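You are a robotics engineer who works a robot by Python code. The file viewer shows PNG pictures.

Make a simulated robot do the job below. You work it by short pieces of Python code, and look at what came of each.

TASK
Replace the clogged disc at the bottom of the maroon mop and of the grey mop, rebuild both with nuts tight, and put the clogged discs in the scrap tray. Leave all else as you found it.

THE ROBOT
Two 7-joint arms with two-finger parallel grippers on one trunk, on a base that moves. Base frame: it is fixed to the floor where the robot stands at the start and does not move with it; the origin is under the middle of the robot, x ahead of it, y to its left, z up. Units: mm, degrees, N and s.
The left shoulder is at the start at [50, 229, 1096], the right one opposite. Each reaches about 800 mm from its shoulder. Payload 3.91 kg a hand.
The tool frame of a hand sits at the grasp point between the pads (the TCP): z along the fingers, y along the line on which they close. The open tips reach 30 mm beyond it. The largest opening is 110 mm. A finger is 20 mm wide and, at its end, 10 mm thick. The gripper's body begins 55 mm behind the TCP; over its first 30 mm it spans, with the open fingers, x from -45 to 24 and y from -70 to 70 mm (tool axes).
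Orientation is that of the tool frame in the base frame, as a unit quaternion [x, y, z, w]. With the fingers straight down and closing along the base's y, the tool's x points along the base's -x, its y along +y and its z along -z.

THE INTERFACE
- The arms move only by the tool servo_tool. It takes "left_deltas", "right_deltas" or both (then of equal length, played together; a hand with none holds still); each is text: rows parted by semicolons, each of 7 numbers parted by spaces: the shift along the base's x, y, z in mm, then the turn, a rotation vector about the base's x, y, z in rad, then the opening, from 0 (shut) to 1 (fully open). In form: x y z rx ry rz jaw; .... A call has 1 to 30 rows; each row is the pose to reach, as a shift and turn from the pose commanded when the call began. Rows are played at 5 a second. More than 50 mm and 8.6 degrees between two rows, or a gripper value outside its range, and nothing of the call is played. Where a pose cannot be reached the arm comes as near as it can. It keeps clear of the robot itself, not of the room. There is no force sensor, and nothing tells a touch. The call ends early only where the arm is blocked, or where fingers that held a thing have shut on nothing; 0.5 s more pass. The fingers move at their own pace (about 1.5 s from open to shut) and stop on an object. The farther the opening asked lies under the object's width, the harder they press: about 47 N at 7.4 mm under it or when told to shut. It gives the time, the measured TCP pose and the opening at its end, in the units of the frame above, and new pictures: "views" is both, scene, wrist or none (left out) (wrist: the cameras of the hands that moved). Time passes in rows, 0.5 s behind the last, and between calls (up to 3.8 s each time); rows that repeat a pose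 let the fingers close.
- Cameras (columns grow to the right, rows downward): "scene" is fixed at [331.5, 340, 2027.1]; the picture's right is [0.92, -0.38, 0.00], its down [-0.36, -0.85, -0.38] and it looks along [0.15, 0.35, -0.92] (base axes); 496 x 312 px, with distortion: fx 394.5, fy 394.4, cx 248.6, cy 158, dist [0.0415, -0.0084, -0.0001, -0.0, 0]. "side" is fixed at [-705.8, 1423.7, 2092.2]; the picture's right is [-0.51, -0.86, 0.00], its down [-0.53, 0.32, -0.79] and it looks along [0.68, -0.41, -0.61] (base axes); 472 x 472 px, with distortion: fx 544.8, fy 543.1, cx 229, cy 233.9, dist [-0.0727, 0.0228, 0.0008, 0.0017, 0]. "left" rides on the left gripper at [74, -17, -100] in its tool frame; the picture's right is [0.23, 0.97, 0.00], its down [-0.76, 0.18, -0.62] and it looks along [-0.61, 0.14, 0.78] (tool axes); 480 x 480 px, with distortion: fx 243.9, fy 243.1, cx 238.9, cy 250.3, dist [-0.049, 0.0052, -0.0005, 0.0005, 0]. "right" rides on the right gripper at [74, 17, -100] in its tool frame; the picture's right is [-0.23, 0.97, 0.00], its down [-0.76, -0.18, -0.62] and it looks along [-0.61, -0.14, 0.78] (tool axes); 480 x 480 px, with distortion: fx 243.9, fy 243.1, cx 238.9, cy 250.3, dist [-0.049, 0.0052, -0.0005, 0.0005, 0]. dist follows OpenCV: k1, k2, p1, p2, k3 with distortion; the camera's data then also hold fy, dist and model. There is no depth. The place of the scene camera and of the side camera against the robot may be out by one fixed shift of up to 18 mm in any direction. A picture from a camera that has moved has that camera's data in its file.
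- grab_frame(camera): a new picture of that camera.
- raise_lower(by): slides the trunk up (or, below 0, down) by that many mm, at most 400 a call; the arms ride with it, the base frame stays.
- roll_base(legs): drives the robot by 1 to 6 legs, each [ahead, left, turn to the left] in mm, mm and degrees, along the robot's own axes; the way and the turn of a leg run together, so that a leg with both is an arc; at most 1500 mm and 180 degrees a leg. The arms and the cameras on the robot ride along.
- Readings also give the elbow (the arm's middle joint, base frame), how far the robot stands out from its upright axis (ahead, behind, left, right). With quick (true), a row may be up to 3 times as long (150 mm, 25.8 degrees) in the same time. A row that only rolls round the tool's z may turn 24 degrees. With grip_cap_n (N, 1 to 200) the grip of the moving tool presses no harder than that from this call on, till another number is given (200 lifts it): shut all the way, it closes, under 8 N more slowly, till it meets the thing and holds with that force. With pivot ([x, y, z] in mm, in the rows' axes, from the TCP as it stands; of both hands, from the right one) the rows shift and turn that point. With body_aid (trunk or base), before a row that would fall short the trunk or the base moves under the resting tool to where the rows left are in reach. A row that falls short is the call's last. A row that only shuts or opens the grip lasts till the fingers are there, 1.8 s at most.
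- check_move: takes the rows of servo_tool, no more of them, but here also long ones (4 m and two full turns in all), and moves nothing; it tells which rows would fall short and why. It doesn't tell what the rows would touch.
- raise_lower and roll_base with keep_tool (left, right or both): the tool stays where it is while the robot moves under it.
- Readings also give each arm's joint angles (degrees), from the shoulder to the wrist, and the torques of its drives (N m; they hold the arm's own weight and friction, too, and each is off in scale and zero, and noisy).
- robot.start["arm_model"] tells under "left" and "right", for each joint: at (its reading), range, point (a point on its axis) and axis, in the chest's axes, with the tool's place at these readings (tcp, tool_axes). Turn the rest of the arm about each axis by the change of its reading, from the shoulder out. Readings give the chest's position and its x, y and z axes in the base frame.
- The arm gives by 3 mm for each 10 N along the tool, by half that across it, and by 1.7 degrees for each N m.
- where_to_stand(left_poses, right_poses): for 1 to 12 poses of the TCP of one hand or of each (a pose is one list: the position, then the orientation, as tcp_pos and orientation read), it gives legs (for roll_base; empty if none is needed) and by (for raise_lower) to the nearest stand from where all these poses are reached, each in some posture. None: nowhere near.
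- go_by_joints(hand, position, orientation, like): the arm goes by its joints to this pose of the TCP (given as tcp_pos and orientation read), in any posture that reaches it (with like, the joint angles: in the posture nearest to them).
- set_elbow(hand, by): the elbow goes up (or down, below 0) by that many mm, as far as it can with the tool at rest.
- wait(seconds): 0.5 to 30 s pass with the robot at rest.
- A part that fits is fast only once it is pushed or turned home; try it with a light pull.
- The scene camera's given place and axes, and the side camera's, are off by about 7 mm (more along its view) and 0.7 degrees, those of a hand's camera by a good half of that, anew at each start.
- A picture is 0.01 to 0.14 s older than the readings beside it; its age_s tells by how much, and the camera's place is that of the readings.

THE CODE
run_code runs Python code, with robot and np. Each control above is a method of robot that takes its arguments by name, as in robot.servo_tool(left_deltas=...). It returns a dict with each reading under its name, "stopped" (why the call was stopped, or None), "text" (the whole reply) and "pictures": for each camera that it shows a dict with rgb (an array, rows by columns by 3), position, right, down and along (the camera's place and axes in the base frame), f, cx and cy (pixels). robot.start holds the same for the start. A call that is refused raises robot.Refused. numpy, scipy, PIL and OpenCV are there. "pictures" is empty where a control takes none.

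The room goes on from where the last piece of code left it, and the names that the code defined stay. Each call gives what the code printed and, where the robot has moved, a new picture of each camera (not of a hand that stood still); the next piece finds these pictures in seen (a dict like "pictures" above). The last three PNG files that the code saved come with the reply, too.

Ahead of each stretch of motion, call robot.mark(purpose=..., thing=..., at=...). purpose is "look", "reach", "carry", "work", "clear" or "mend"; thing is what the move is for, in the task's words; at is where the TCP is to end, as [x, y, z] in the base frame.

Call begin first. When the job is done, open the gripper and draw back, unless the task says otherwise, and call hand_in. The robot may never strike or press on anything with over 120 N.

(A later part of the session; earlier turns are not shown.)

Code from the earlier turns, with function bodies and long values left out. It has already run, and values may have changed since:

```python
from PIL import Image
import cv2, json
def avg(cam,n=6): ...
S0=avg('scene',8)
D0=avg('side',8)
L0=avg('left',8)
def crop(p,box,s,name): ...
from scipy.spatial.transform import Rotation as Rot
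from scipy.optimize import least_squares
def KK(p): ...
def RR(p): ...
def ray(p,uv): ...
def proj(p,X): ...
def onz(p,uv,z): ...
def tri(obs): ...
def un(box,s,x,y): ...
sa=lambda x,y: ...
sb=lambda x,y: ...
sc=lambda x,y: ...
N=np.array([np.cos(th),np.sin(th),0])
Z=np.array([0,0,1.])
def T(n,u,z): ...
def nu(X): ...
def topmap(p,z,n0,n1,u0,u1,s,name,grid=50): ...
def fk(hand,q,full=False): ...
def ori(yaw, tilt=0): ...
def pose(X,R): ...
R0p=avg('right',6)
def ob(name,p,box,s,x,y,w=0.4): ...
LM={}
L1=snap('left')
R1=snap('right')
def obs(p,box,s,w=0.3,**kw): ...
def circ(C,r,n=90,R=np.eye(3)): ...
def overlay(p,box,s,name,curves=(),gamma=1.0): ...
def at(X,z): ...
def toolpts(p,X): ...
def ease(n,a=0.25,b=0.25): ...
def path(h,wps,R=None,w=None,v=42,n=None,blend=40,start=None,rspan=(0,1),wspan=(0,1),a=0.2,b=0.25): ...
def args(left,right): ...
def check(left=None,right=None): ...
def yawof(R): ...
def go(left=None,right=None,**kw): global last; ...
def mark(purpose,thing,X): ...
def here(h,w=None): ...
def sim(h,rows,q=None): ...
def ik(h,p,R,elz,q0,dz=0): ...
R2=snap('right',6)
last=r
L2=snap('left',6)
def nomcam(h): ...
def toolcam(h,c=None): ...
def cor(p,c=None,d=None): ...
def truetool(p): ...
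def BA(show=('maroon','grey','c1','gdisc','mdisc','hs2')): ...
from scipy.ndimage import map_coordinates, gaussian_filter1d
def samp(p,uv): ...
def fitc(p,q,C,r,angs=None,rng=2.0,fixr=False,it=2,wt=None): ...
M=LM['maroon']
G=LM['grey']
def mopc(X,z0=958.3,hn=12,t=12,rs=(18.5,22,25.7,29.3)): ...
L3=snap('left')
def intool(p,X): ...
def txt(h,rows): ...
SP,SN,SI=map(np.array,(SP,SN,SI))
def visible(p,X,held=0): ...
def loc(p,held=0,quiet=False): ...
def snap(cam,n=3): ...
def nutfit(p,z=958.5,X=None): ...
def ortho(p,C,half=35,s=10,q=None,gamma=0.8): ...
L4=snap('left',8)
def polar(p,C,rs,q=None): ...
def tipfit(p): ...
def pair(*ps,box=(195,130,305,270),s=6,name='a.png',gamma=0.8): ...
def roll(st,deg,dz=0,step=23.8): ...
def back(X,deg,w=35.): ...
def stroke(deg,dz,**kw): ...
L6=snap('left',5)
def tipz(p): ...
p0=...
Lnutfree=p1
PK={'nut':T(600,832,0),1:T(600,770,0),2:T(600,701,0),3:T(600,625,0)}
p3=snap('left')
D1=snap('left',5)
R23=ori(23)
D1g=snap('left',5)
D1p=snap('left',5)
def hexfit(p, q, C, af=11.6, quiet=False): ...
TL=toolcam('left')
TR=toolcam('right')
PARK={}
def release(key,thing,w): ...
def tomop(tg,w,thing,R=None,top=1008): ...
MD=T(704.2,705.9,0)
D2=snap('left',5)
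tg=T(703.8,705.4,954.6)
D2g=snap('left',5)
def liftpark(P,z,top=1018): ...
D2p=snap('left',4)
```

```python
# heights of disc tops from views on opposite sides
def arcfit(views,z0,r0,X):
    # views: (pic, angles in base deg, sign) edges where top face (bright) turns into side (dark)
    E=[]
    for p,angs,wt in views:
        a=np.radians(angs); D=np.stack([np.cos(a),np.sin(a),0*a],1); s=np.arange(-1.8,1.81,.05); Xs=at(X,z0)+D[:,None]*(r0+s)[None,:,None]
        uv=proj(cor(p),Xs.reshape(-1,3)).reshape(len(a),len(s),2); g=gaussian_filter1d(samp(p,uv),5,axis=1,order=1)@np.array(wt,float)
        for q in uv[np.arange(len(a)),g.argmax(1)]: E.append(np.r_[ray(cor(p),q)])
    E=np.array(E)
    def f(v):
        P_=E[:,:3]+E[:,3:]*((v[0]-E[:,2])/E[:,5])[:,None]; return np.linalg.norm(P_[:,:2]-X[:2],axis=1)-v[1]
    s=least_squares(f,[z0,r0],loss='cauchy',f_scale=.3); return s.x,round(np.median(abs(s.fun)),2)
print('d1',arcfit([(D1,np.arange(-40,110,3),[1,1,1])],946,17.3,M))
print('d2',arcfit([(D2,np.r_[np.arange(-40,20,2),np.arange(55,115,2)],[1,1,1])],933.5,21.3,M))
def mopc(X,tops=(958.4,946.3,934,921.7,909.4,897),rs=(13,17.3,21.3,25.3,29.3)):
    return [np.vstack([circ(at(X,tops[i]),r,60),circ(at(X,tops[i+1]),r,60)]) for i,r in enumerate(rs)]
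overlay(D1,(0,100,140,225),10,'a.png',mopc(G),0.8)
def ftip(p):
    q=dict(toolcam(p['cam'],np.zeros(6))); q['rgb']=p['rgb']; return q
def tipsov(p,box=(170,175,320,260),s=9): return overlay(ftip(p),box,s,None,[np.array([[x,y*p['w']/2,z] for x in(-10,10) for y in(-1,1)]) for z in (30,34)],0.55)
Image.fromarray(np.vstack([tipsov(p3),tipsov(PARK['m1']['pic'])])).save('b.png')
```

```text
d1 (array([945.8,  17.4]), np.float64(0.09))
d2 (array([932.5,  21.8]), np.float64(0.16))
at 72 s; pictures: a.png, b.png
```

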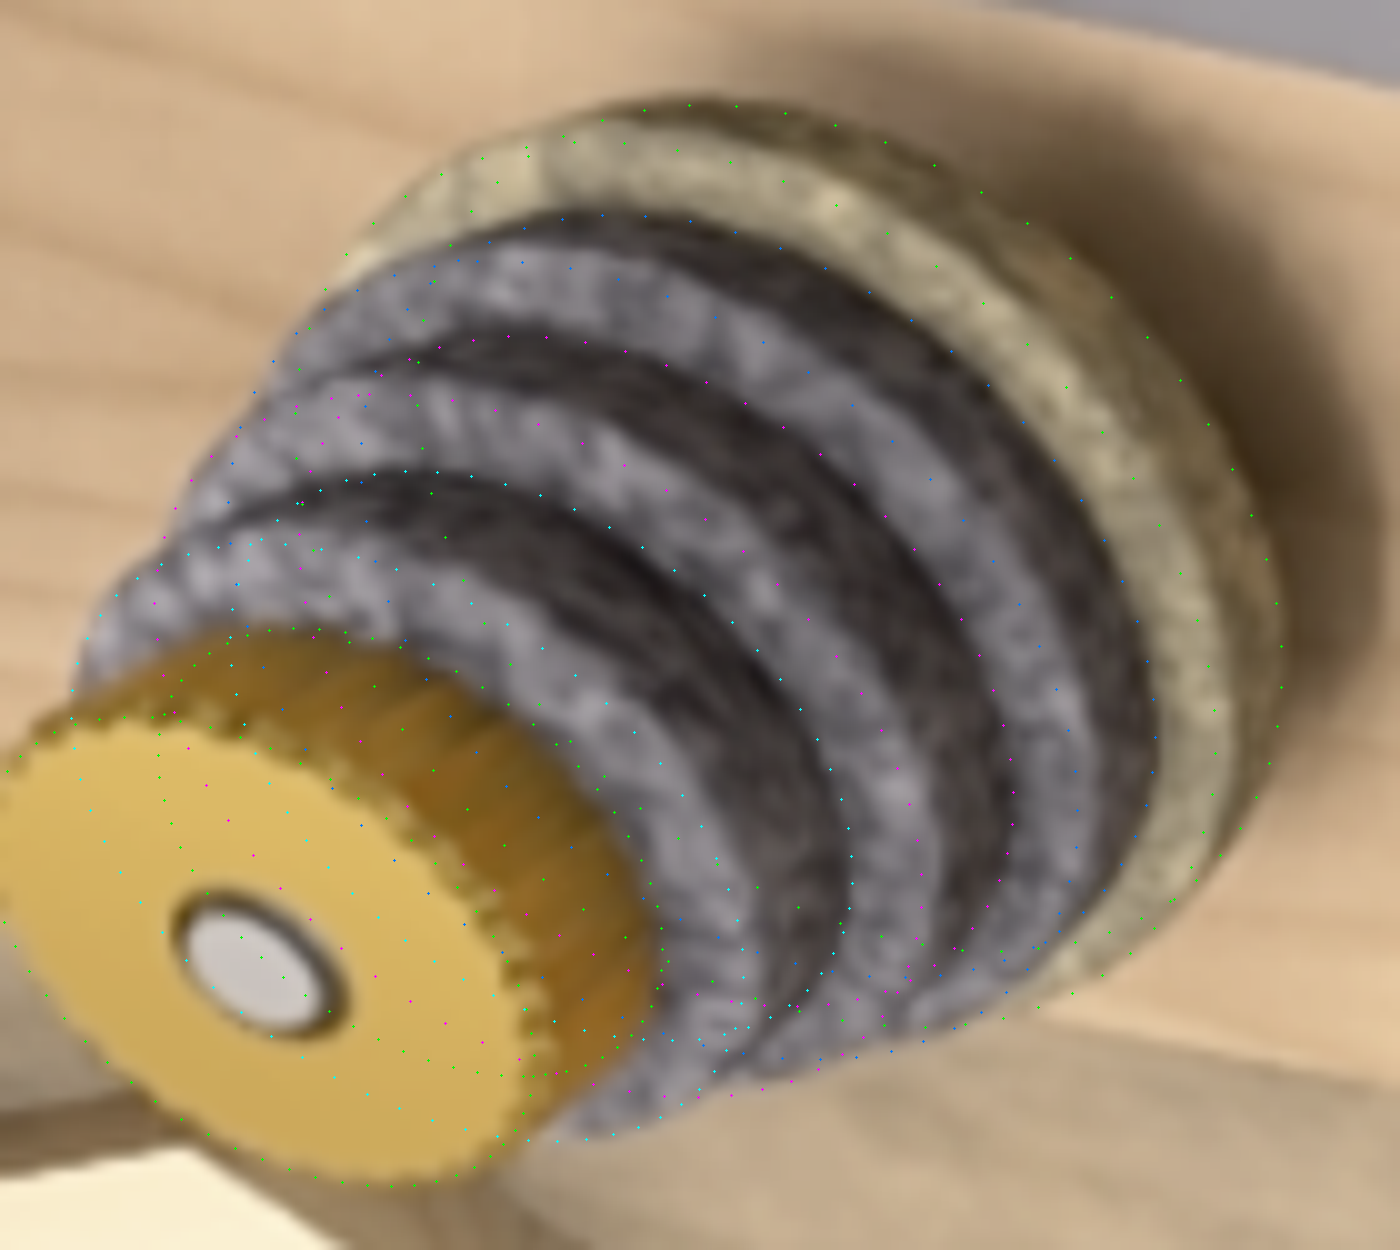

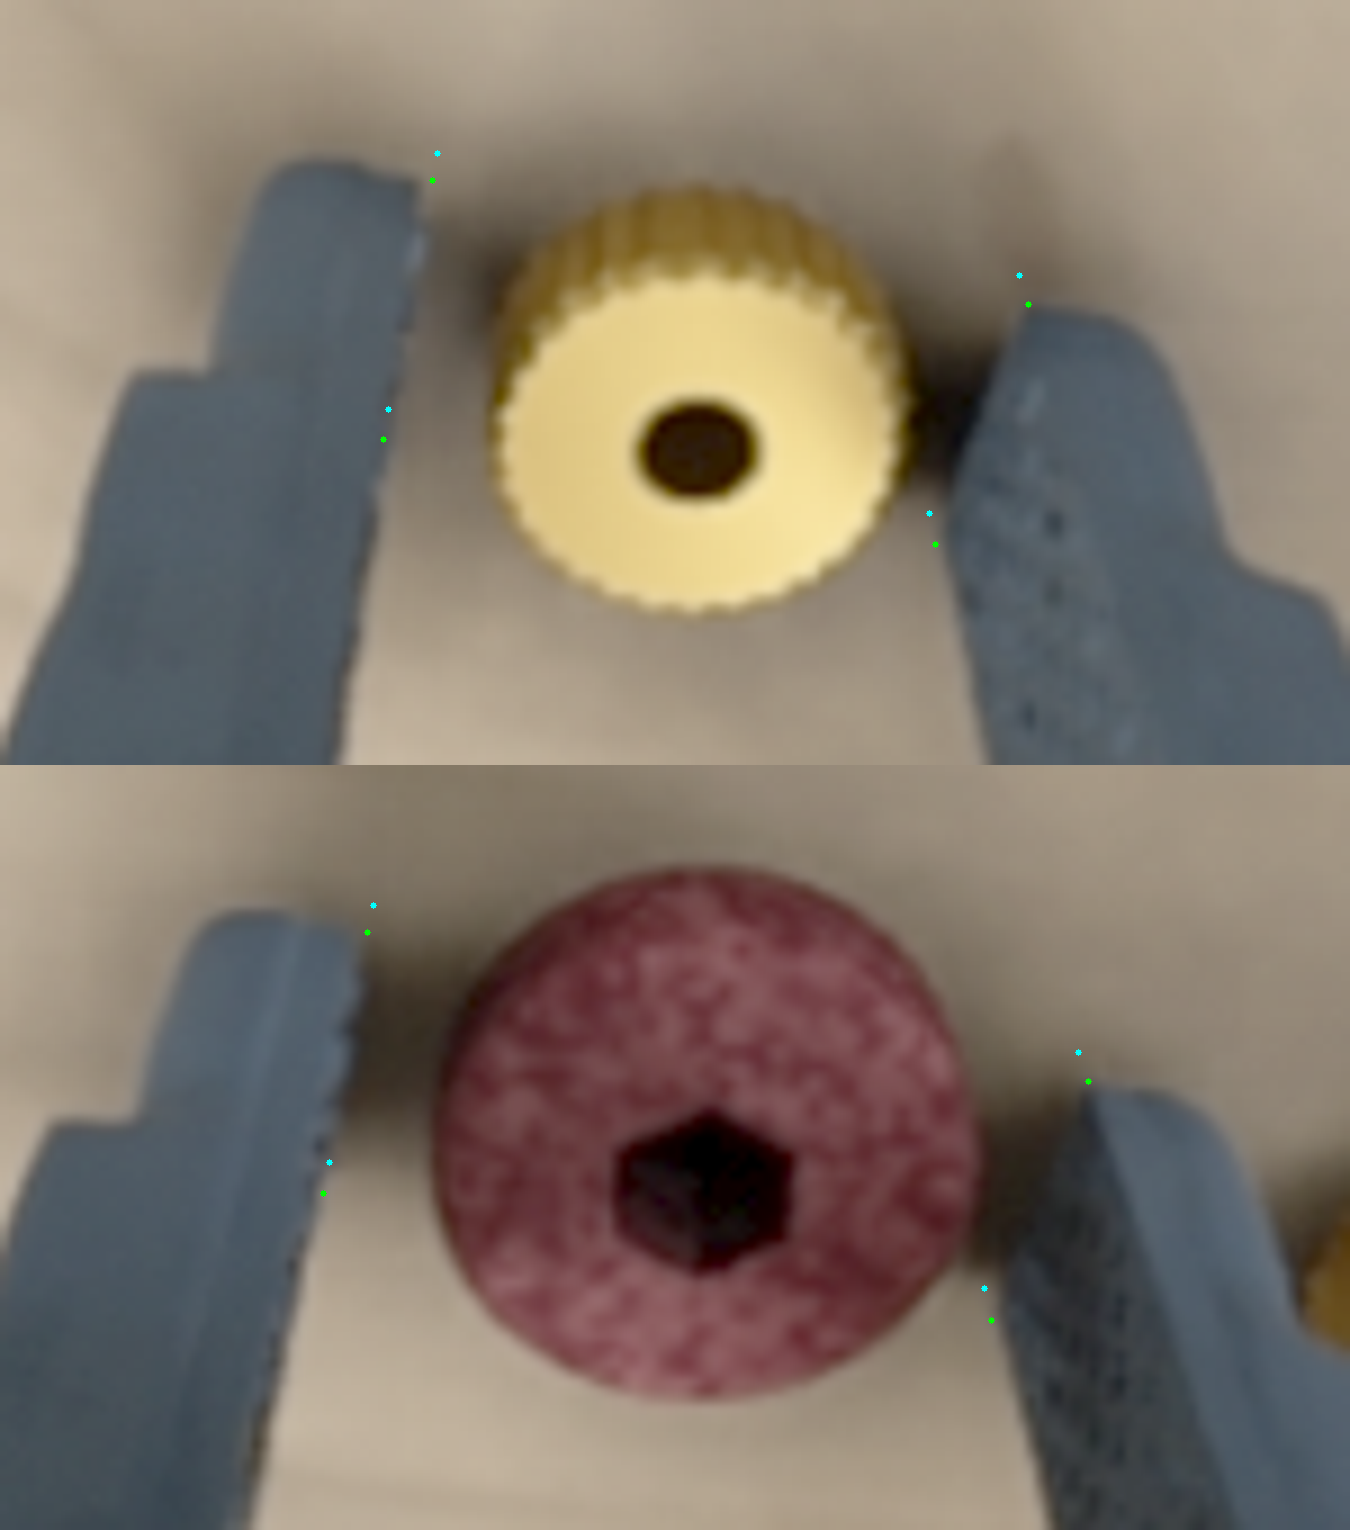

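```python
def azim(p,X): d=cor(p)['position']-X; return np.degrees(np.arctan2(d[1],d[0]))
def vw(X,ps,wt,half=65): return [(p,azim(p,X)+np.arange(-half,half+1,3),wt) for p in ps]
ps=[D1,D2,L2,L3,L4,R1]
for nm,z,r in [('top1',946,17.5),('top2',932.5,21.5),('top3',920,25.5),('top4',907,29.5)]:
    v=arcfit(vw(G,ps,[-1,-1,-1]),z,r,G); print(nm,v,arcfit(vw(G,ps,[-1,-1,-1]),*v[0],G))
for nm,z,r in [('bot1',934,17.3),('bot2',921.7,21.3),('bot3',909.4,25.3)]:
    v=arcfit(vw(G,ps,[1,1,1]),z,r,G); print(nm,v,arcfit(vw(G,ps,[1,1,1]),*v[0],G))
overlay(D2p,(195,155,465,285),6,'a.png',[],0.5)
overlay(D2,(335,0,480,105),8,'b.png',[],0.7)
```

```text
top1 (array([945. ,  17.7]), np.float64(0.28)) (array([945. ,  17.7]), np.float64(0.29))
top2 (array([932.1,  21.6]), np.float64(0.27)) (array([932.2,  21.6]), np.float64(0.26))
top3 (array([919. ,  25.4]), np.float64(0.29)) (array([919.1,  25.4]), np.float64(0.29))
top4 (array([906.7,  29.5]), np.float64(0.23)) (array([906.8,  29.5]), np.float64(0.24))
bot1 (array([935.3,  18. ]), np.float64(0.22)) (array([935.3,  18. ]), np.float64(0.2))
bot2 (array([922.8,  22. ]), np.float64(0.2)) (array([922.9,  22.1]), np.float64(0.2))
bot3 (array([910.2,  25.9]), np.float64(0.14)) (array([910.2,  25.9]), np.float64(0.14))
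at 72 s; pictures: a.png, b.png
```

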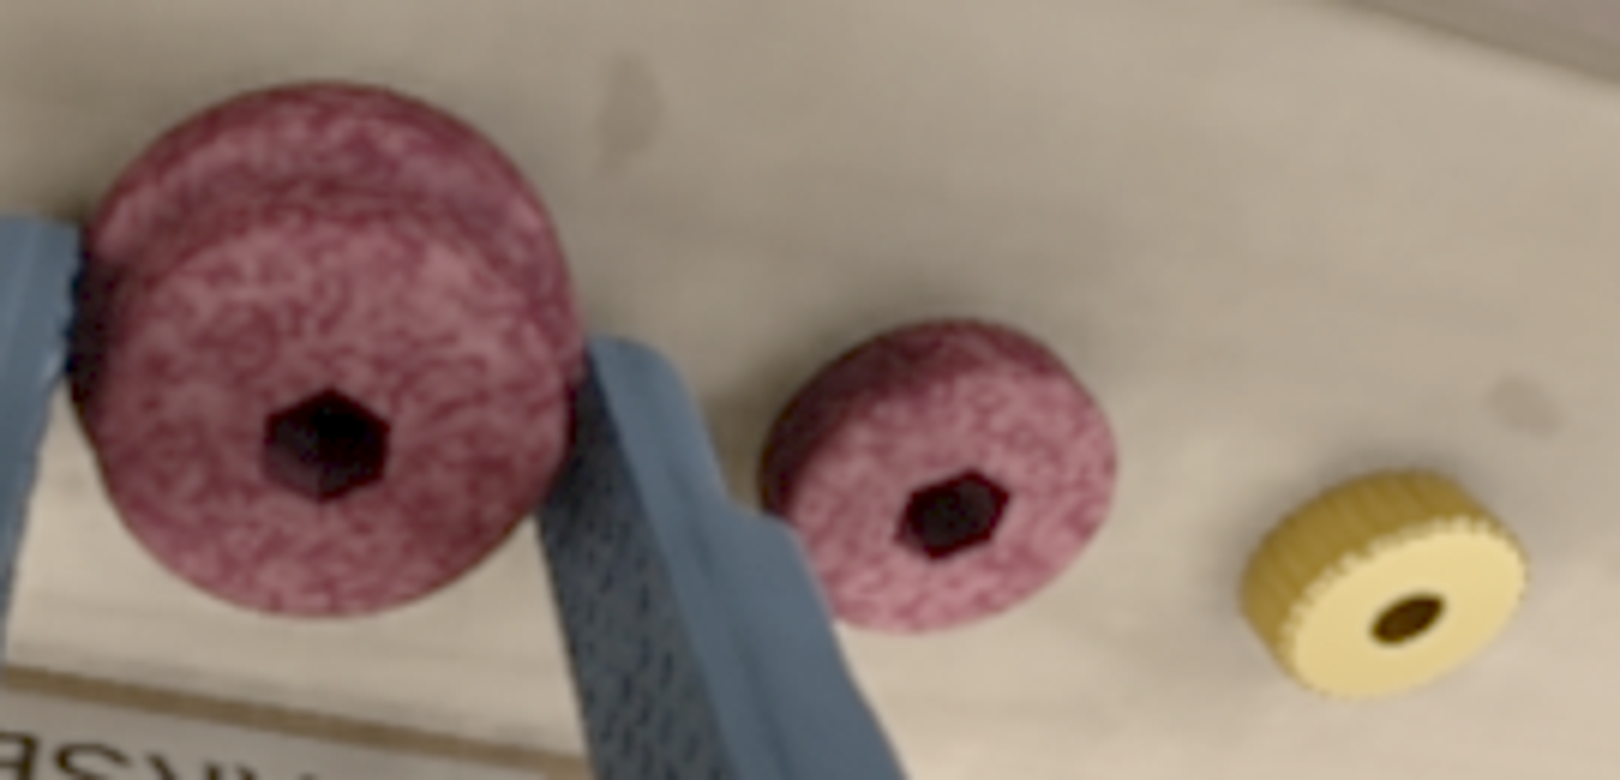

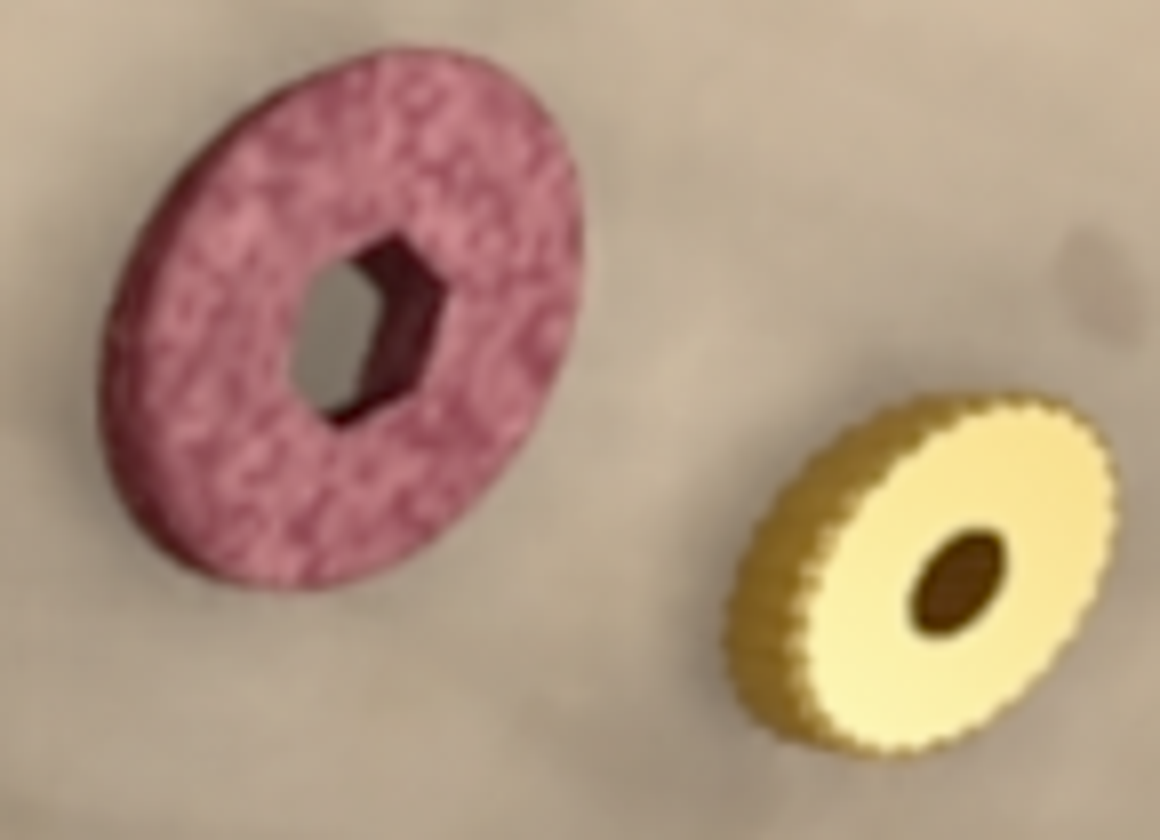

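```python
def edges(p,held=0,rng=1.3):
    ok=visible(p,SP,held); X0,D,I=SP[ok],SN[ok],SI[ok]; q=cor(p)
    s=np.arange(-rng-1,rng+1.01,0.05); X=X0[:,None]+D[:,None]*s[None,:,None]; uv=proj(q,X.reshape(-1,3)).reshape(len(X0),len(s),2)
    V=samp(p,uv); W=np.array([[0.3,0.6,0.1],[0.5,0.5,0],[-0.2,-0.5,-0.3]])[I]
    g=gaussian_filter1d((V*W[:,None]).sum(2),6,axis=1,order=1); g[:,:20]=-9; g[:,-20:]=-9; j=g.argmax(1); gm=g.max(1)
    k=(j>20)&(j<len(s)-21)&(gm>0.3*np.median(gm)); return uv[np.arange(len(j)),j][k],X0[k],D[k]
Image.fromarray(np.vstack([overlay(p,(0,0,480,300),3,None,[[LM[k] for k in('c1','c2','maroon','grey','screwL')]],0.8) for p in (L3,)])).save('a.png')
for p in (L3,L4,L6,p0,Lnutfree,D1,D1g,D2,D2g):
    Rc=p['cmd']['R']; print(round(yawof(Rc)),'cam-cmd',nu(p['position']-p['cmd']['p']-Rc.apply(nomcam('left')[0])),'tcp-cmd',nu(p['tcp']-p['cmd']['p']),'rot',np.round(nu(np.degrees(Rot.from_matrix(RR(p).T@nomcam('left')[1]@Rc.as_matrix().T).as_rotvec())),2).tolist(),'d',nu(p['d'][3:]))
def fedge(p):
    # inner (far) long edge of each pad, in the tool frame, by the present calibration
    tc=toolcam(p['cam']); out=[]
    for sg in(-1,1):
        zs=np.arange(0,24,2.); s=np.arange(-2.5,2.5,.05); X=np.stack(np.broadcast_arrays(-10.,sg*(p['w']/2+s)[None],zs[:,None]),-1)
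        V=samp(p,proj(tc,X.reshape(-1,3)).reshape(len(zs),len(s),2))[...,0]; e=s[gaussian_filter1d(V,5,axis=1,order=1).argmin(1)]; out.append(round(np.median(e),2))
    return out
for p in (L0,L1,L2,D2,D1,PARK['m1']['pic'],p3,R0p,R1,R2):
    p.setdefault('w',110); print(p['cam'],p['w'],[float(v) for v in fedge(p)])
```

```text
160 cam-cmd [-0.8 -1.1 -1.2] tcp-cmd [-0.7  0.4  0.2] rot [-0.09, 0.07, -0.17] d [ 0.3 -0.3 -1.1]
120 cam-cmd [-0.5  0.3 -1.5] tcp-cmd [-1.   1.8  0.2] rot [-0.08, -0.05, -0.04] d [-0.3 -1.4 -1.5]
120 cam-cmd [-1.3 -1.6 -2.6] tcp-cmd [ 0.1 -0.2 -2.1] rot [-0.11, -0.21, 0.03] d [-0.  -0.  -2.3]
160 cam-cmd [-0.5 -2.7  0.9] tcp-cmd [ 0.4 -0.   0.9] rot [0.21, 0.07, -0.27] d [ 0.6  0.1 -2.5]
120 cam-cmd [-1.  -1.4 -0.6] tcp-cmd [-0.3 -0.4  0.3] rot [0.01, -0.29, 0.3] d [-0.  -0.1 -1.8]
23 cam-cmd [-0.8 -1.8 -1.3] tcp-cmd [-0.4 -1.5 -0.7] rot [-0.06, -0.07, 0.02] d [-1.   0.5  0.9]
23 cam-cmd [-0.1 -3.9 -0. ] tcp-cmd [ 0.8 -1.1 -0.1] rot [0.0, -0.07, -0.02] d [-1.1  2.2  0.5]
23 cam-cmd [ 0.1 -1.6 -0.7] tcp-cmd [-0.3 -0.4 -1. ] rot [0.01, -0.11, -0.07] d [-0.9  0.9 -0.1]
23 cam-cmd [-0.3  0.4  0.1] tcp-cmd [ 1.2  1.  -0.6] rot [-0.04, -0.13, -0.15] d [-0.2 -0.4 -0.3]
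left 110 [0.35, 0.35]
left 110.0 [0.32, 0.4]
left 110.0 [0.3, 0.27]
left 55.5 [0.15, 0.6]
left 51.7 [0.1, 0.6]
left 48.3 [0.12, 0.72]
left 39.9 [-0.53, 0.55]
right 110 [0.15, 0.1]
right 110.0 [-0.05, 0.12]
right 85.4 [0.1, 0.2]
at 72 s; pictures: a.png
```

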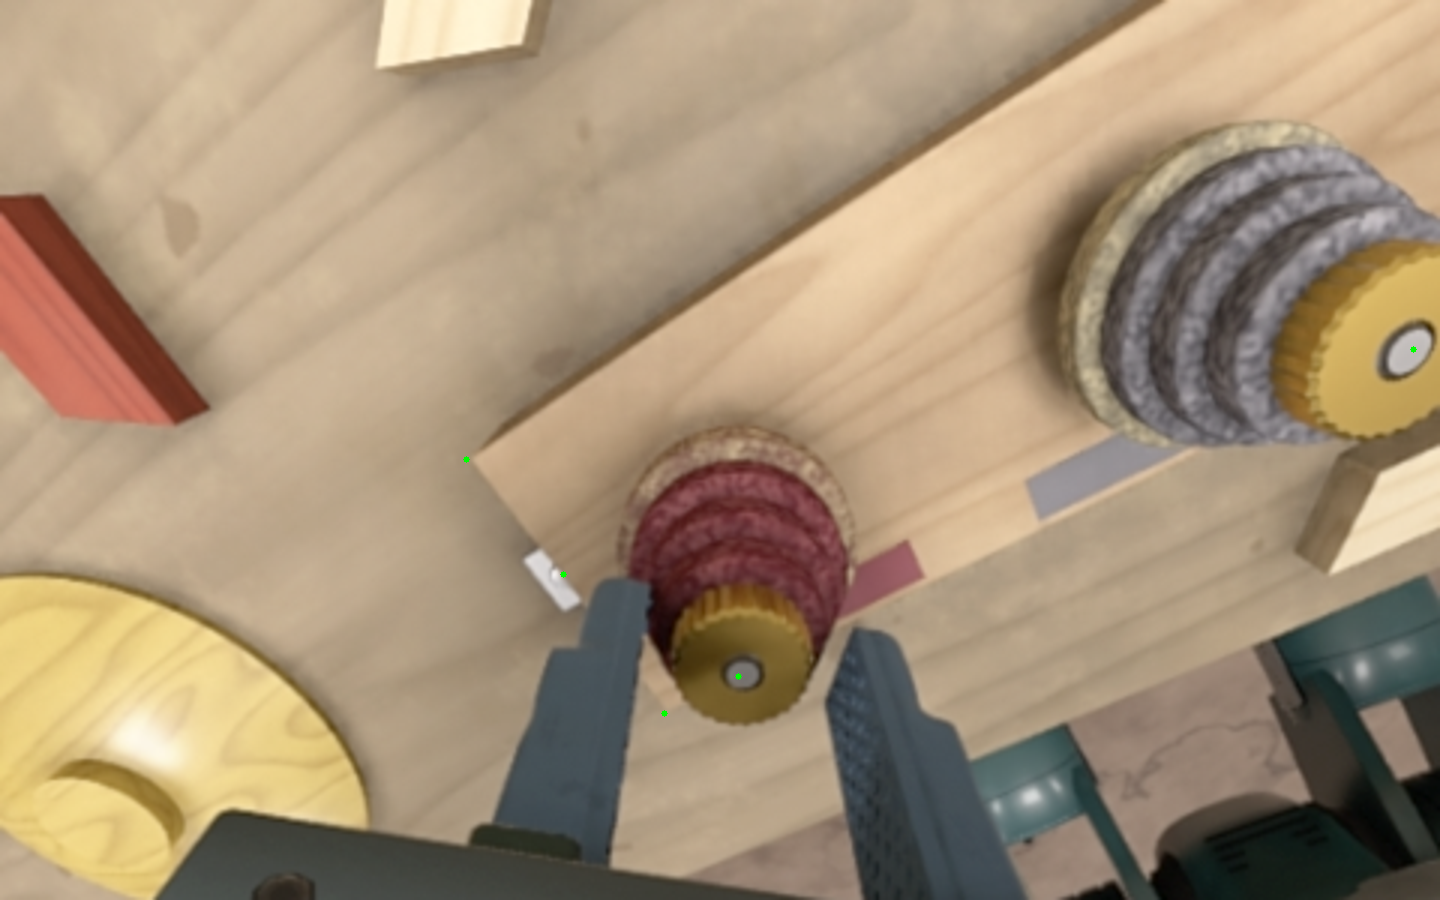

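```python
tc_=[]
for a,b in [((147,273),(280,580)),((440,122),(100,378)),((712,497),(592,138)),((410,650),(783,330))]:
    X,e=tri([(cor(S0),un((200,20),10,*a)),(cor(D0),un((50,245),10,*b))]); tc_.append(X); print(nu(X),e)
TC=np.mean(tc_,0); ax=(tc_[0]-tc_[3]+tc_[1]-tc_[2])/2; print(nu(TC),nu(ax),np.degrees(np.arctan2(ax[1],ax[0]))-90,np.linalg.norm(ax),np.linalg.norm(tc_[1]-tc_[0]))
ax[2]=0; ax/=np.linalg.norm(ax); an=np.cross(ax,Z)
TR1=TC+ax*36-an*14; TR2=TC-ax*40-an*14; print(nu(TR1),nu(TR2))
for tilt in (25,30,35,40):
    R=ori(12,tilt)
    for nm,X in [('mop',at(M,902)),('mop up',at(M,980)),('tr1',at(TR1,848)),('tr1 up',at(TR1,905)),('tr2',at(TR2,848))]:
        print(tilt,nm,*ik('left',X-R.apply([3,0,27]),R,1100,[90,50,-80,100,90,-70,50]))
```

```text
[1004.1  886.5  865.8] [array([ 0.1, -0.2]), array([0.2, 0.1])]
[1124.2  858.2  866.8] [array([-0.,  0.]), array([-0., -0.])]
[1077.   677.2  867.4] [array([ 0.1, -0.2]), array([0.2, 0.1])]
[957.7 708.1 865.4] [array([-0.1,  0.2]), array([-0.2, -0.1])]
[1040.7  782.5  866.3] [ 46.8 179.7  -0.1] 8.413710810556196 185.704245854041 123.39326286264367
[1036.2  820.9  866.3] [1017.1  747.3  866.3]
25 mop [ 91.4  57.8 -90.7 132.2  68.3 -78.9  65.5] 0.0 [ 514.8 1004.5 1100.5]
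25 mop up [ 89.3  55.4 -71.2 129.8  79.2 -92.7  61.3] 0.0 [ 524.7  997.2 1100.5]
25 tr1 [  86.2   11.2 -108.8    7.5  116.2  -58.2  -17.5] 9.1 [ 640.2  794.8 1069.8]
25 tr1 up [ 90.6  11.4 -93.    7.5  99.8 -64.8 -16.5] 7.5 [ 641.3  794.9 1098.6]
25 tr2 [  92.6   14.4 -119.6   31.2  115.5  -52.8    2.5] 0.0 [ 638.2  813.3 1100.5]
30 mop [ 91.7  59.7 -93.  135.8  61.8 -76.2  68.7] 0.0 [ 506.4 1010.4 1100.5]
30 mop up [ 89.4  57.7 -72.4 133.7  74.6 -89.4  63.2] 0.0 [ 514.6 1004.7 1100.5]
30 tr1 [  94.     8.2 -180.7   19.4  193.3  -46.8  -26.1] 0.0 [ 640.9  797.8 1097.8]
30 tr1 up [ 91.3  19.8 -97.4  23.7 101.3 -58.7  -8.8] 0.0 [ 631.7  839.6 1100.5]
30 tr2 [  92.3   20.8 -113.3   42.7  102.9  -47.    10.9] 0.0 [ 629.8  845.8 1100.5]
35 mop [ 92.2  61.4 -96.  139.   54.5 -73.8  72.3] 0.0 [ 498.6 1015.5 1100.5]
35 mop up [ 89.6  60.  -74.1 137.5  69.5 -86.2  65.4] 0.0 [ 504.5 1011.7 1100.5]
35 tr1 [  93.1   23.  -125.    34.8  124.5  -39.2   -7.1] 0.0 [ 625.2  859.3 1100.5]
35 tr1 up [ 91.4  27.2 -98.1  37.7  97.4 -51.5  -1.2] 0.0 [ 618.1  877.1 1100.5]
35 tr2 [  92.4   25.  -112.6   50.8   95.2  -41.    18. ] 0.0 [ 622.2  867.2 1100.5]
40 mop [ 92.7  62.9 -99.7 141.9  46.2 -71.8  76.3] 0.0 [ 491.7 1019.6 1100.4]
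40 mop up [ 89.8  62.2 -76.4 141.   63.5 -83.   67.9] 0.0 [ 494.5 1018.  1100.5]
40 tr1 [  92.9   27.9 -121.1   43.6  114.4  -32.1   -0.3] 0.0 [ 615.3  883.3 1100.5]
40 tr1 up [  91.6   31.8 -100.1   46.5   94.7  -44.3    4.2] 0.0 [ 606.9  899.9 1100.5]
40 tr2 [  92.5   28.1 -113.5   57.1   87.4  -34.9   25.8] 0.0 [ 615.4  882.9 1100.5]
at 72 s; pictures: none, as the robot has not moved
```

```python
pn=at(PK[2],873.5); mark('clear','second and third disc of the maroon mop',pn)
go([(pn,R23,0.),(pn,R23,65.)])
p=snap('left'); PARK['m23']=dict(p=pn,R=R23,pic=p); print('hex after release',hexfit(p,TL,[0,0,13]))
RT=ori(10,32); OFF=np.array([3,0,27.])
tg=T(703.6,705.3,902.0)-RT.apply(OFF); print(nu(tg))
rows=path('left',[at(pn,985),at(tg,1005),tg],R=RT,w=75,blend=[50,25],v=36,rspan=(.1,.7),wspan=(.2,.6),a=.25,b=.4)
check(rows)
mark('reach','clogged disc of the maroon mop',tg)
go(rows)
D4=snap('left',5); loc(D4)
overlay(D4,(170,130,330,290),7,'a.png',[circ(at(M,959),3,20),circ(at(M,907),29.5),circ(at(M,897),29.5)],0.6)
print(intool(D4,at(M,902)))
```

```text
t 72.6 left 2 cmd [600.  701.  873.5] yaw 23 err [ 0.  -0.5 -0.7] [-0.  -0.2 -0.2] w 65.3 
   j [102.4, 52.0, -111.3, 134.8, 87.1, -76.4, 81.4] tq [7.84, 0.61, 4.92, -0.54, 0.15, -0.05, -0.09] elb [ 537.   986.7 1133. ] chest 1096.0
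hex after release (array([ 0.1,  0.1, 13. ]), np.float64(47.8), np.float64(0.97))
[692.1 707.9 926.5]
every row is in reach
t 75.1 left 11 cmd [692.1 707.9 926.5] yaw 10 err [-0.5  2.4 -0.8] [-0.   0.1 -0.2] w 75.0 
   j [105.1, 60.1, -108.7, 137.2, 60.6, -67.9, 71.1] tq [7.04, -0.58, 4.89, -0.84, -0.29, 0.29, -0.04] elb [ 497.2 1012.9 1136.4] chest 1095.9
loc n 98 res 0.19 drot [0.29, 0.43, 0.02] dpos [-2.4  0.9  0.1] | tip [704.2 705.2 898.9] tip-cmd [-3.4  0.9 -2.2]
[-0.8 -1.1 26.8]
at 75 s; pictures: scene, left, side, a.png
```

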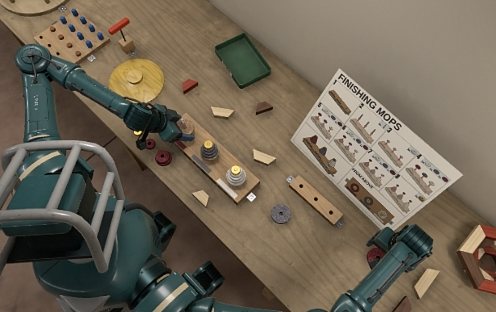

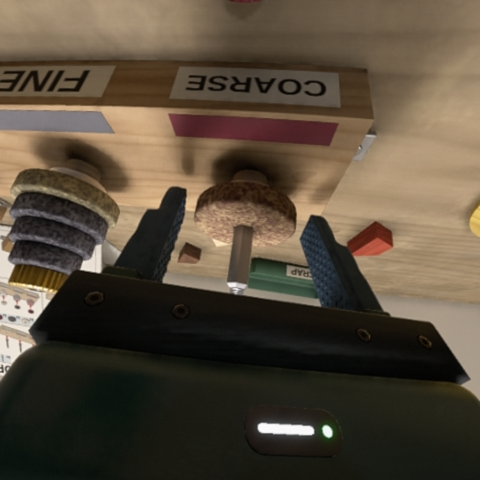

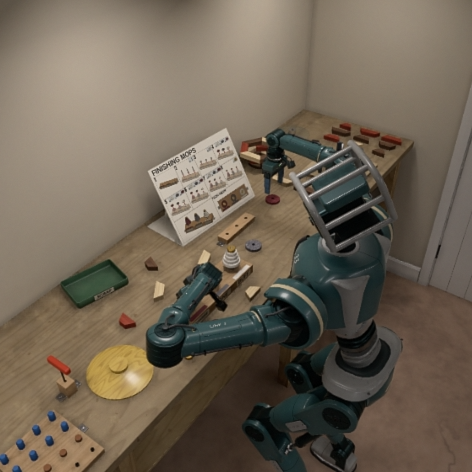

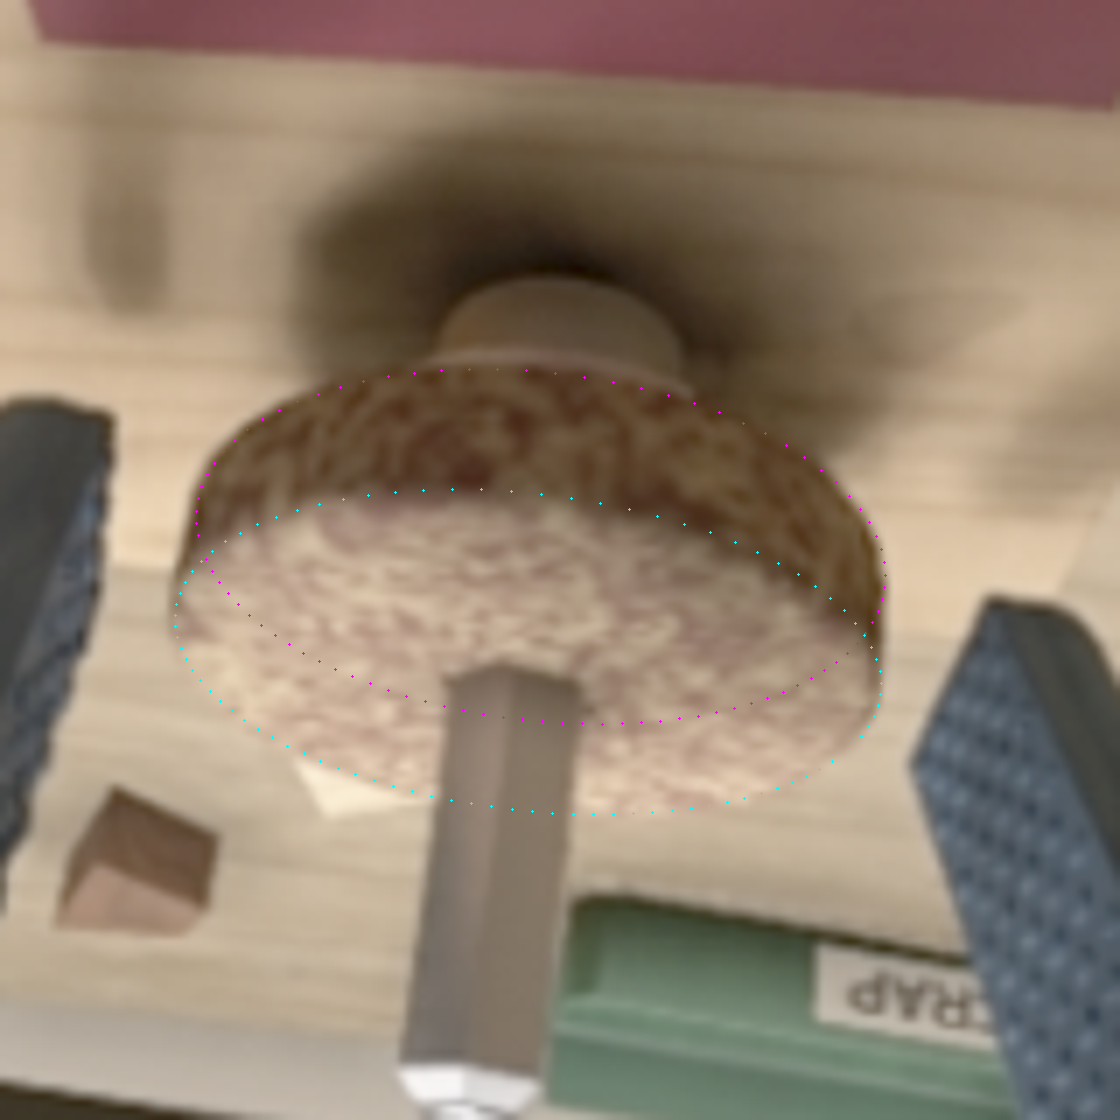

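```python
p_,R_,w_=here('left'); tg=p_+RT.apply([-3.0,-1.0,0])
end=at(TC+ax*36-an*16,852.5)-RT.apply(OFF)
mark('carry','clogged disc of the maroon mop',end)
go([(tg,RT,67.),(tg,RT,0.)])
print(last['left_width'])
rows=path('left',[tg+Z*88,end+Z*75,end],blend=[16,50],v=34,a=.45,b=.3)
rr=path('right',[T(827.9,16.5,876.0)],w=76,n=len(rows))
check(rows,rr)
go(rows,rr)
R3=snap('right',4); print(hexfit(R3,TR,[0,0,23]))
D4t=snap('left',3)
pair(D4t,R3,box=(140,120,350,300),s=4,gamma=.7)
```

```text
t 76.2 left 2 cmd [694.4 706.4 928.1] yaw 10 err [ 0.4  0.6 -0.7] [0.  0.1 0. ] w 58.9 
   j [105.2, 59.4, -108.3, 136.7, 61.0, -68.1, 71.1] tq [7.24, -0.49, 5.07, -0.94, -0.24, 0.22, -0.05] elb [ 502.4 1010.8 1134.2] chest 1095.9
58.9
every row is in reach
t 81.4 left 24 cmd [1022.9  824.   877. ] yaw 10 err [ 0.4 -0.1  0. ] [0.  0.1 0. ] w 58.6 
   j [85.3, 22.7, -93.3, 28.5, 97.4, -52.0, -9.4] tq [14.74, 1.17, 3.0, -0.46, 0.03, 0.57, 0.01] elb [ 627.6  856.2 1069.7] chest 1095.6
t 81.4 right 24 cmd [827.9  16.5 876. ] yaw 23 err [ 0.7 -1.4 -0.4] [-0.  -0.1 -0.2] w 76.1 
   j [91.0, 54.9, -99.2, 51.5, 95.8, -83.7, -3.5] tq [11.84, -0.28, 4.41, -0.35, -0.03, 0.06, -0.01] elb [ 531.8   54.2 1097.5] chest 1095.6
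(array([ 1.8,  1.1, 23. ]), np.float64(52.8), np.float64(0.98))
at 81 s; pictures: scene, right, left, side, a.png
```

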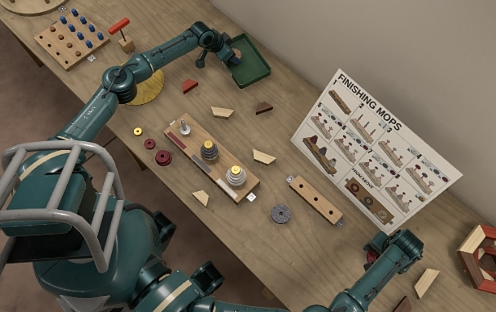

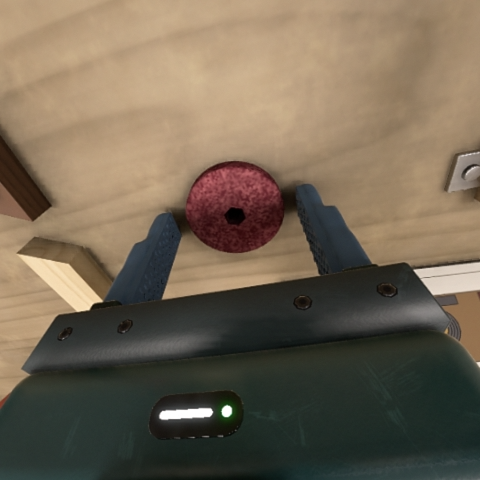

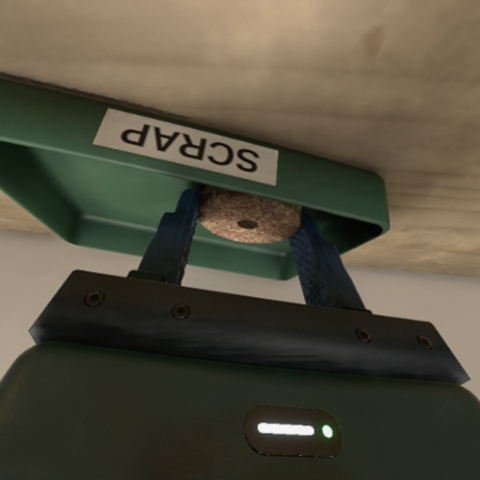

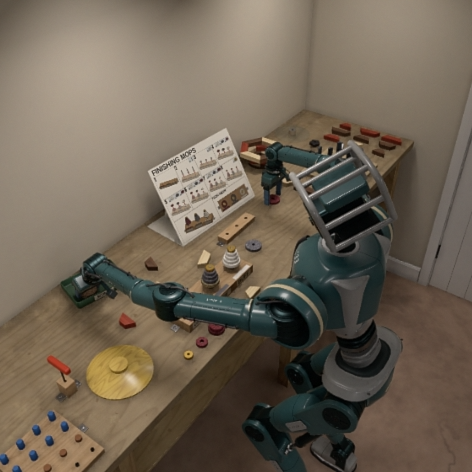

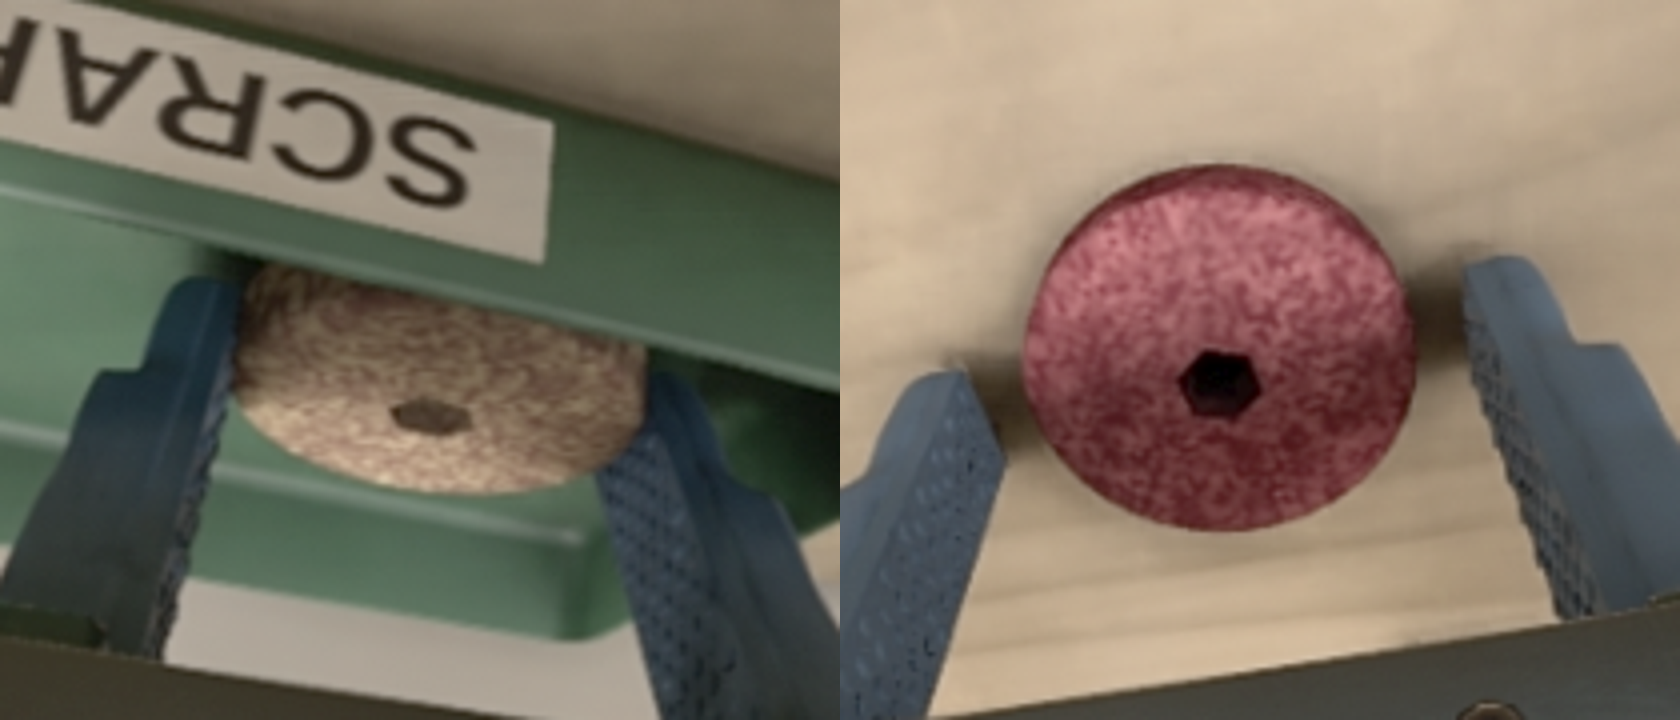

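```python
print('D4 corner az',(azim(D4,M)-23+3.4)%60)
for z in (941,942,943):
    hx=np.array([nu(onz(cor(D2),un((180,130),7,*v),z)-M) for v in [(484,648),(405,678),(549,692),(388,738)]]); print(z,np.hypot(hx[:,0],hx[:,1]),np.degrees(np.arctan2(hx[:,1],hx[:,0]))%60)
    print('  sides',[round(np.degrees(np.arctan2(*(hx[i]-hx[j])[[1,0]]))%60,1) for i,j in((0,1),(0,2),(1,3),(2,3))])
for z in (22.5,24.5,26.5):
    print(z,fitc(R3,TR,[1.8-(z-24.5)*.6,1,z],29.5,np.arange(100,285,3),wt=[1,1,1]),hexfit(R3,TR,[0,0,z-1.5]))
print(fitc(R2,cor(R2),at(LM['mdisc'],848.7),29.5,np.arange(-70,120,3),wt=[1,1,1]))
print(hexfit(R2,cor(R2),LM['mdisc']))
print(nu(truetool(R3)[0]),intool(R3,LM['mdisc']))
def tortho(p,z,half=12,s=30,hexa=None,gamma=.5):
    g=np.arange(half,-half,-1/s); yy,xx=np.meshgrid(g,-g); X=np.stack([xx,yy,z+0*xx],-1).reshape(-1,3)
    uv=proj(toolcam(p['cam']),X).reshape(len(g),len(g),2).astype(np.float32)
    im=cv2.remap((255*(p['rgb']/255.)**gamma).astype(np.uint8),uv[...,0],uv[...,1],cv2.INTER_CUBIC)
    if hexa:
        for k in range(6):
            a=np.radians(hexa[1]+60*k); x,y=hexa[0][:2]+6.7*np.array([np.cos(a),np.sin(a)]); cv2.circle(im,(int((half-y)*s),int((half+x)*s)),3,(0,255,0),-1)
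    return im
Image.fromarray(np.hstack([tortho(R3,23,hexa=hexfit(R3,TR,[0,0,23])),tortho(D1p,21,hexa=hexfit(D1p,TL,[0,0,21]))])).save('a.png')
```

```text
D4 corner az 59.69807439103684
941 [5.8 6.  6.2 7.2] [ 4.7 13.4 58.3  5.3]
  sides [np.float64(7.1), np.float64(4.7), np.float64(59.2), np.float64(2.0)]
942 [6.4 6.4 6.3 6.9] [ 5.9  8.2  4.3 59.9]
  sides [np.float64(7.1), np.float64(4.7), np.float64(59.2), np.float64(2.0)]
943 [7.  6.8 6.5 6.7] [ 6.9  3.6 10.1 54.2]
  sides [np.float64(7.1), np.float64(4.7), np.float64(59.2), np.float64(2.0)]
22.5 (array([ 3. ,  1.3, 22.5]), np.float64(28.68), 0.06) (array([ 2.9,  1.4, 21. ]), np.float64(52.9), np.float64(0.97))
24.5 (array([ 1.9,  1. , 24.5]), np.float64(29.14), 0.05) (array([ 1.8,  1.1, 23. ]), np.float64(52.8), np.float64(0.98))
26.5 (array([ 0.8,  0.7, 26.5]), np.float64(29.6), 0.06) (array([ 0.7,  0.8, 25. ]), np.float64(52.7), np.float64(0.98))
(array([755.2, 337.5, 848.7]), np.float64(29.5), 0.1)
(array([755.4, 337.5, 850.2]), np.float64(30.8), np.float64(0.94))
[829.5  13.4 875.6] [ 2.4  2.2 25.5]
at 81 s; pictures: a.png
```

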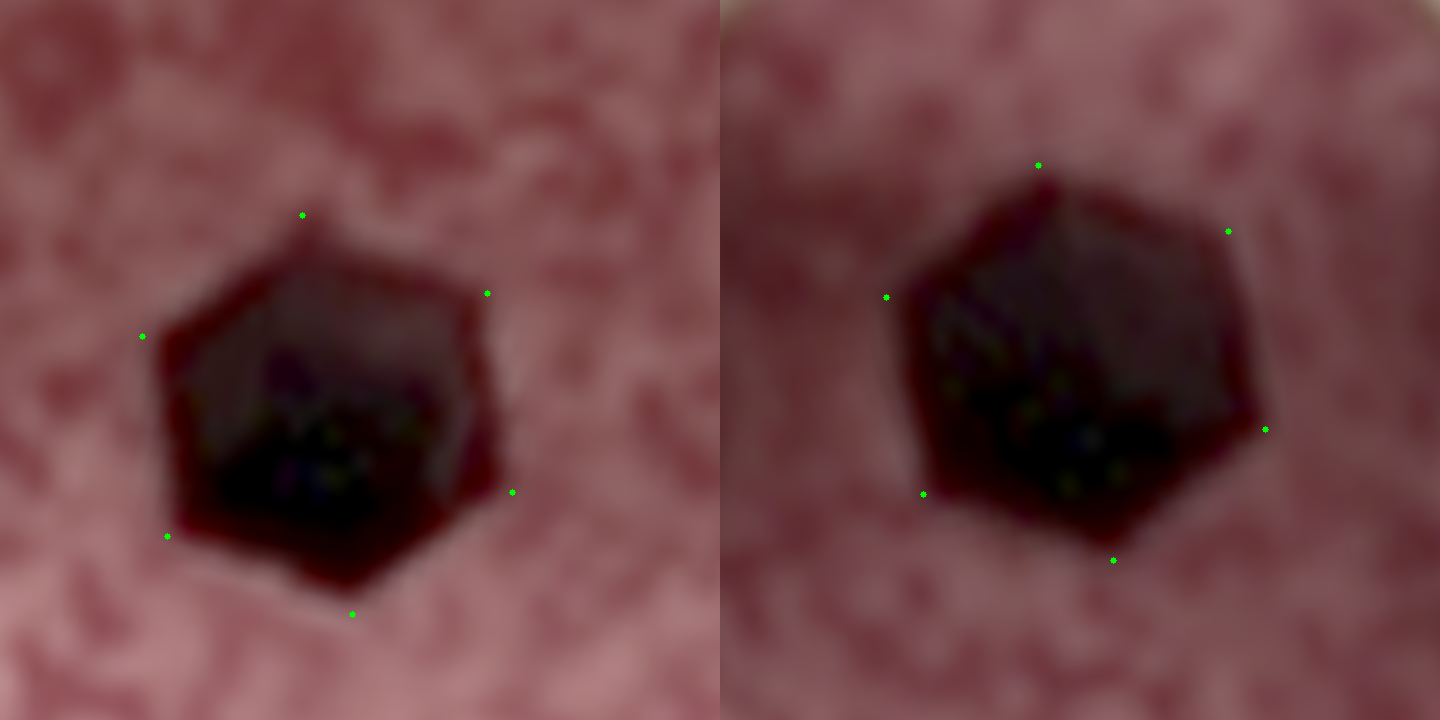

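```python
pl,Rl,wl=here('left'); pr=T(827.1,17.3,875.2)
mark('clear','clogged disc of the maroon mop',pl)
go([(pl,Rl,66.),(pl,Rl,69.)],[(pr,R23,67.),(pr,R23,0.)],grip_cap_n=25)
R3g=snap('right',3); print(hexfit(R3g,TR,[0,0,23.8]))
WAIT=T(770,935,1000); RI=ori(18.5); hov=T(704.0,705.5,1005)
rr=path('right',[at(pr,1000)-N*10,T(790,200,1030),at(hov,1030),hov],R=RI,blend=[70,100,20],v=42,a=.2,b=.3,rspan=(.15,.9))
l=path('left',[pl+Z*85,WAIT],R=R23,w=66,blend=45,v=36,rspan=(.25,1),a=.3,b=.3)
print(len(l),len(rr)); check(l,rr); print(sim('right',rr)[-1])
```

```text
t 82.7 left 2 cmd [1022.9  824.   877. ] yaw 10 err [-1.3  1.5  0.1] [0.  0.1 0. ] w 68.6 
   j [85.3, 23.1, -93.4, 29.1, 97.3, -52.0, -9.1] tq [14.74, 0.82, 3.5, -0.73, 0.11, 0.5, -0.04] elb [ 628.6  857.  1070.7] chest 1095.6
t 82.7 right 2 cmd [827.1  17.3 875.2] yaw 23 err [ 0.1 -1.7 -0.2] [-0.  -0.1 -0.2] w 58.3 
   j [90.9, 55.2, -99.1, 52.2, 95.6, -83.6, -3.1] tq [11.67, -0.37, 4.35, -0.37, 0.0, 0.04, -0.08] elb [ 529.4   52.2 1096. ] chest 1095.6
(array([-0.5, -0. , 23.8]), np.float64(52.6), np.float64(0.97))
14 27
every row is in reach
[106.7 -19.7 -92.4  55.2 107.5 -92.4  79.6]
at 83 s; pictures: scene, right, left, side
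```

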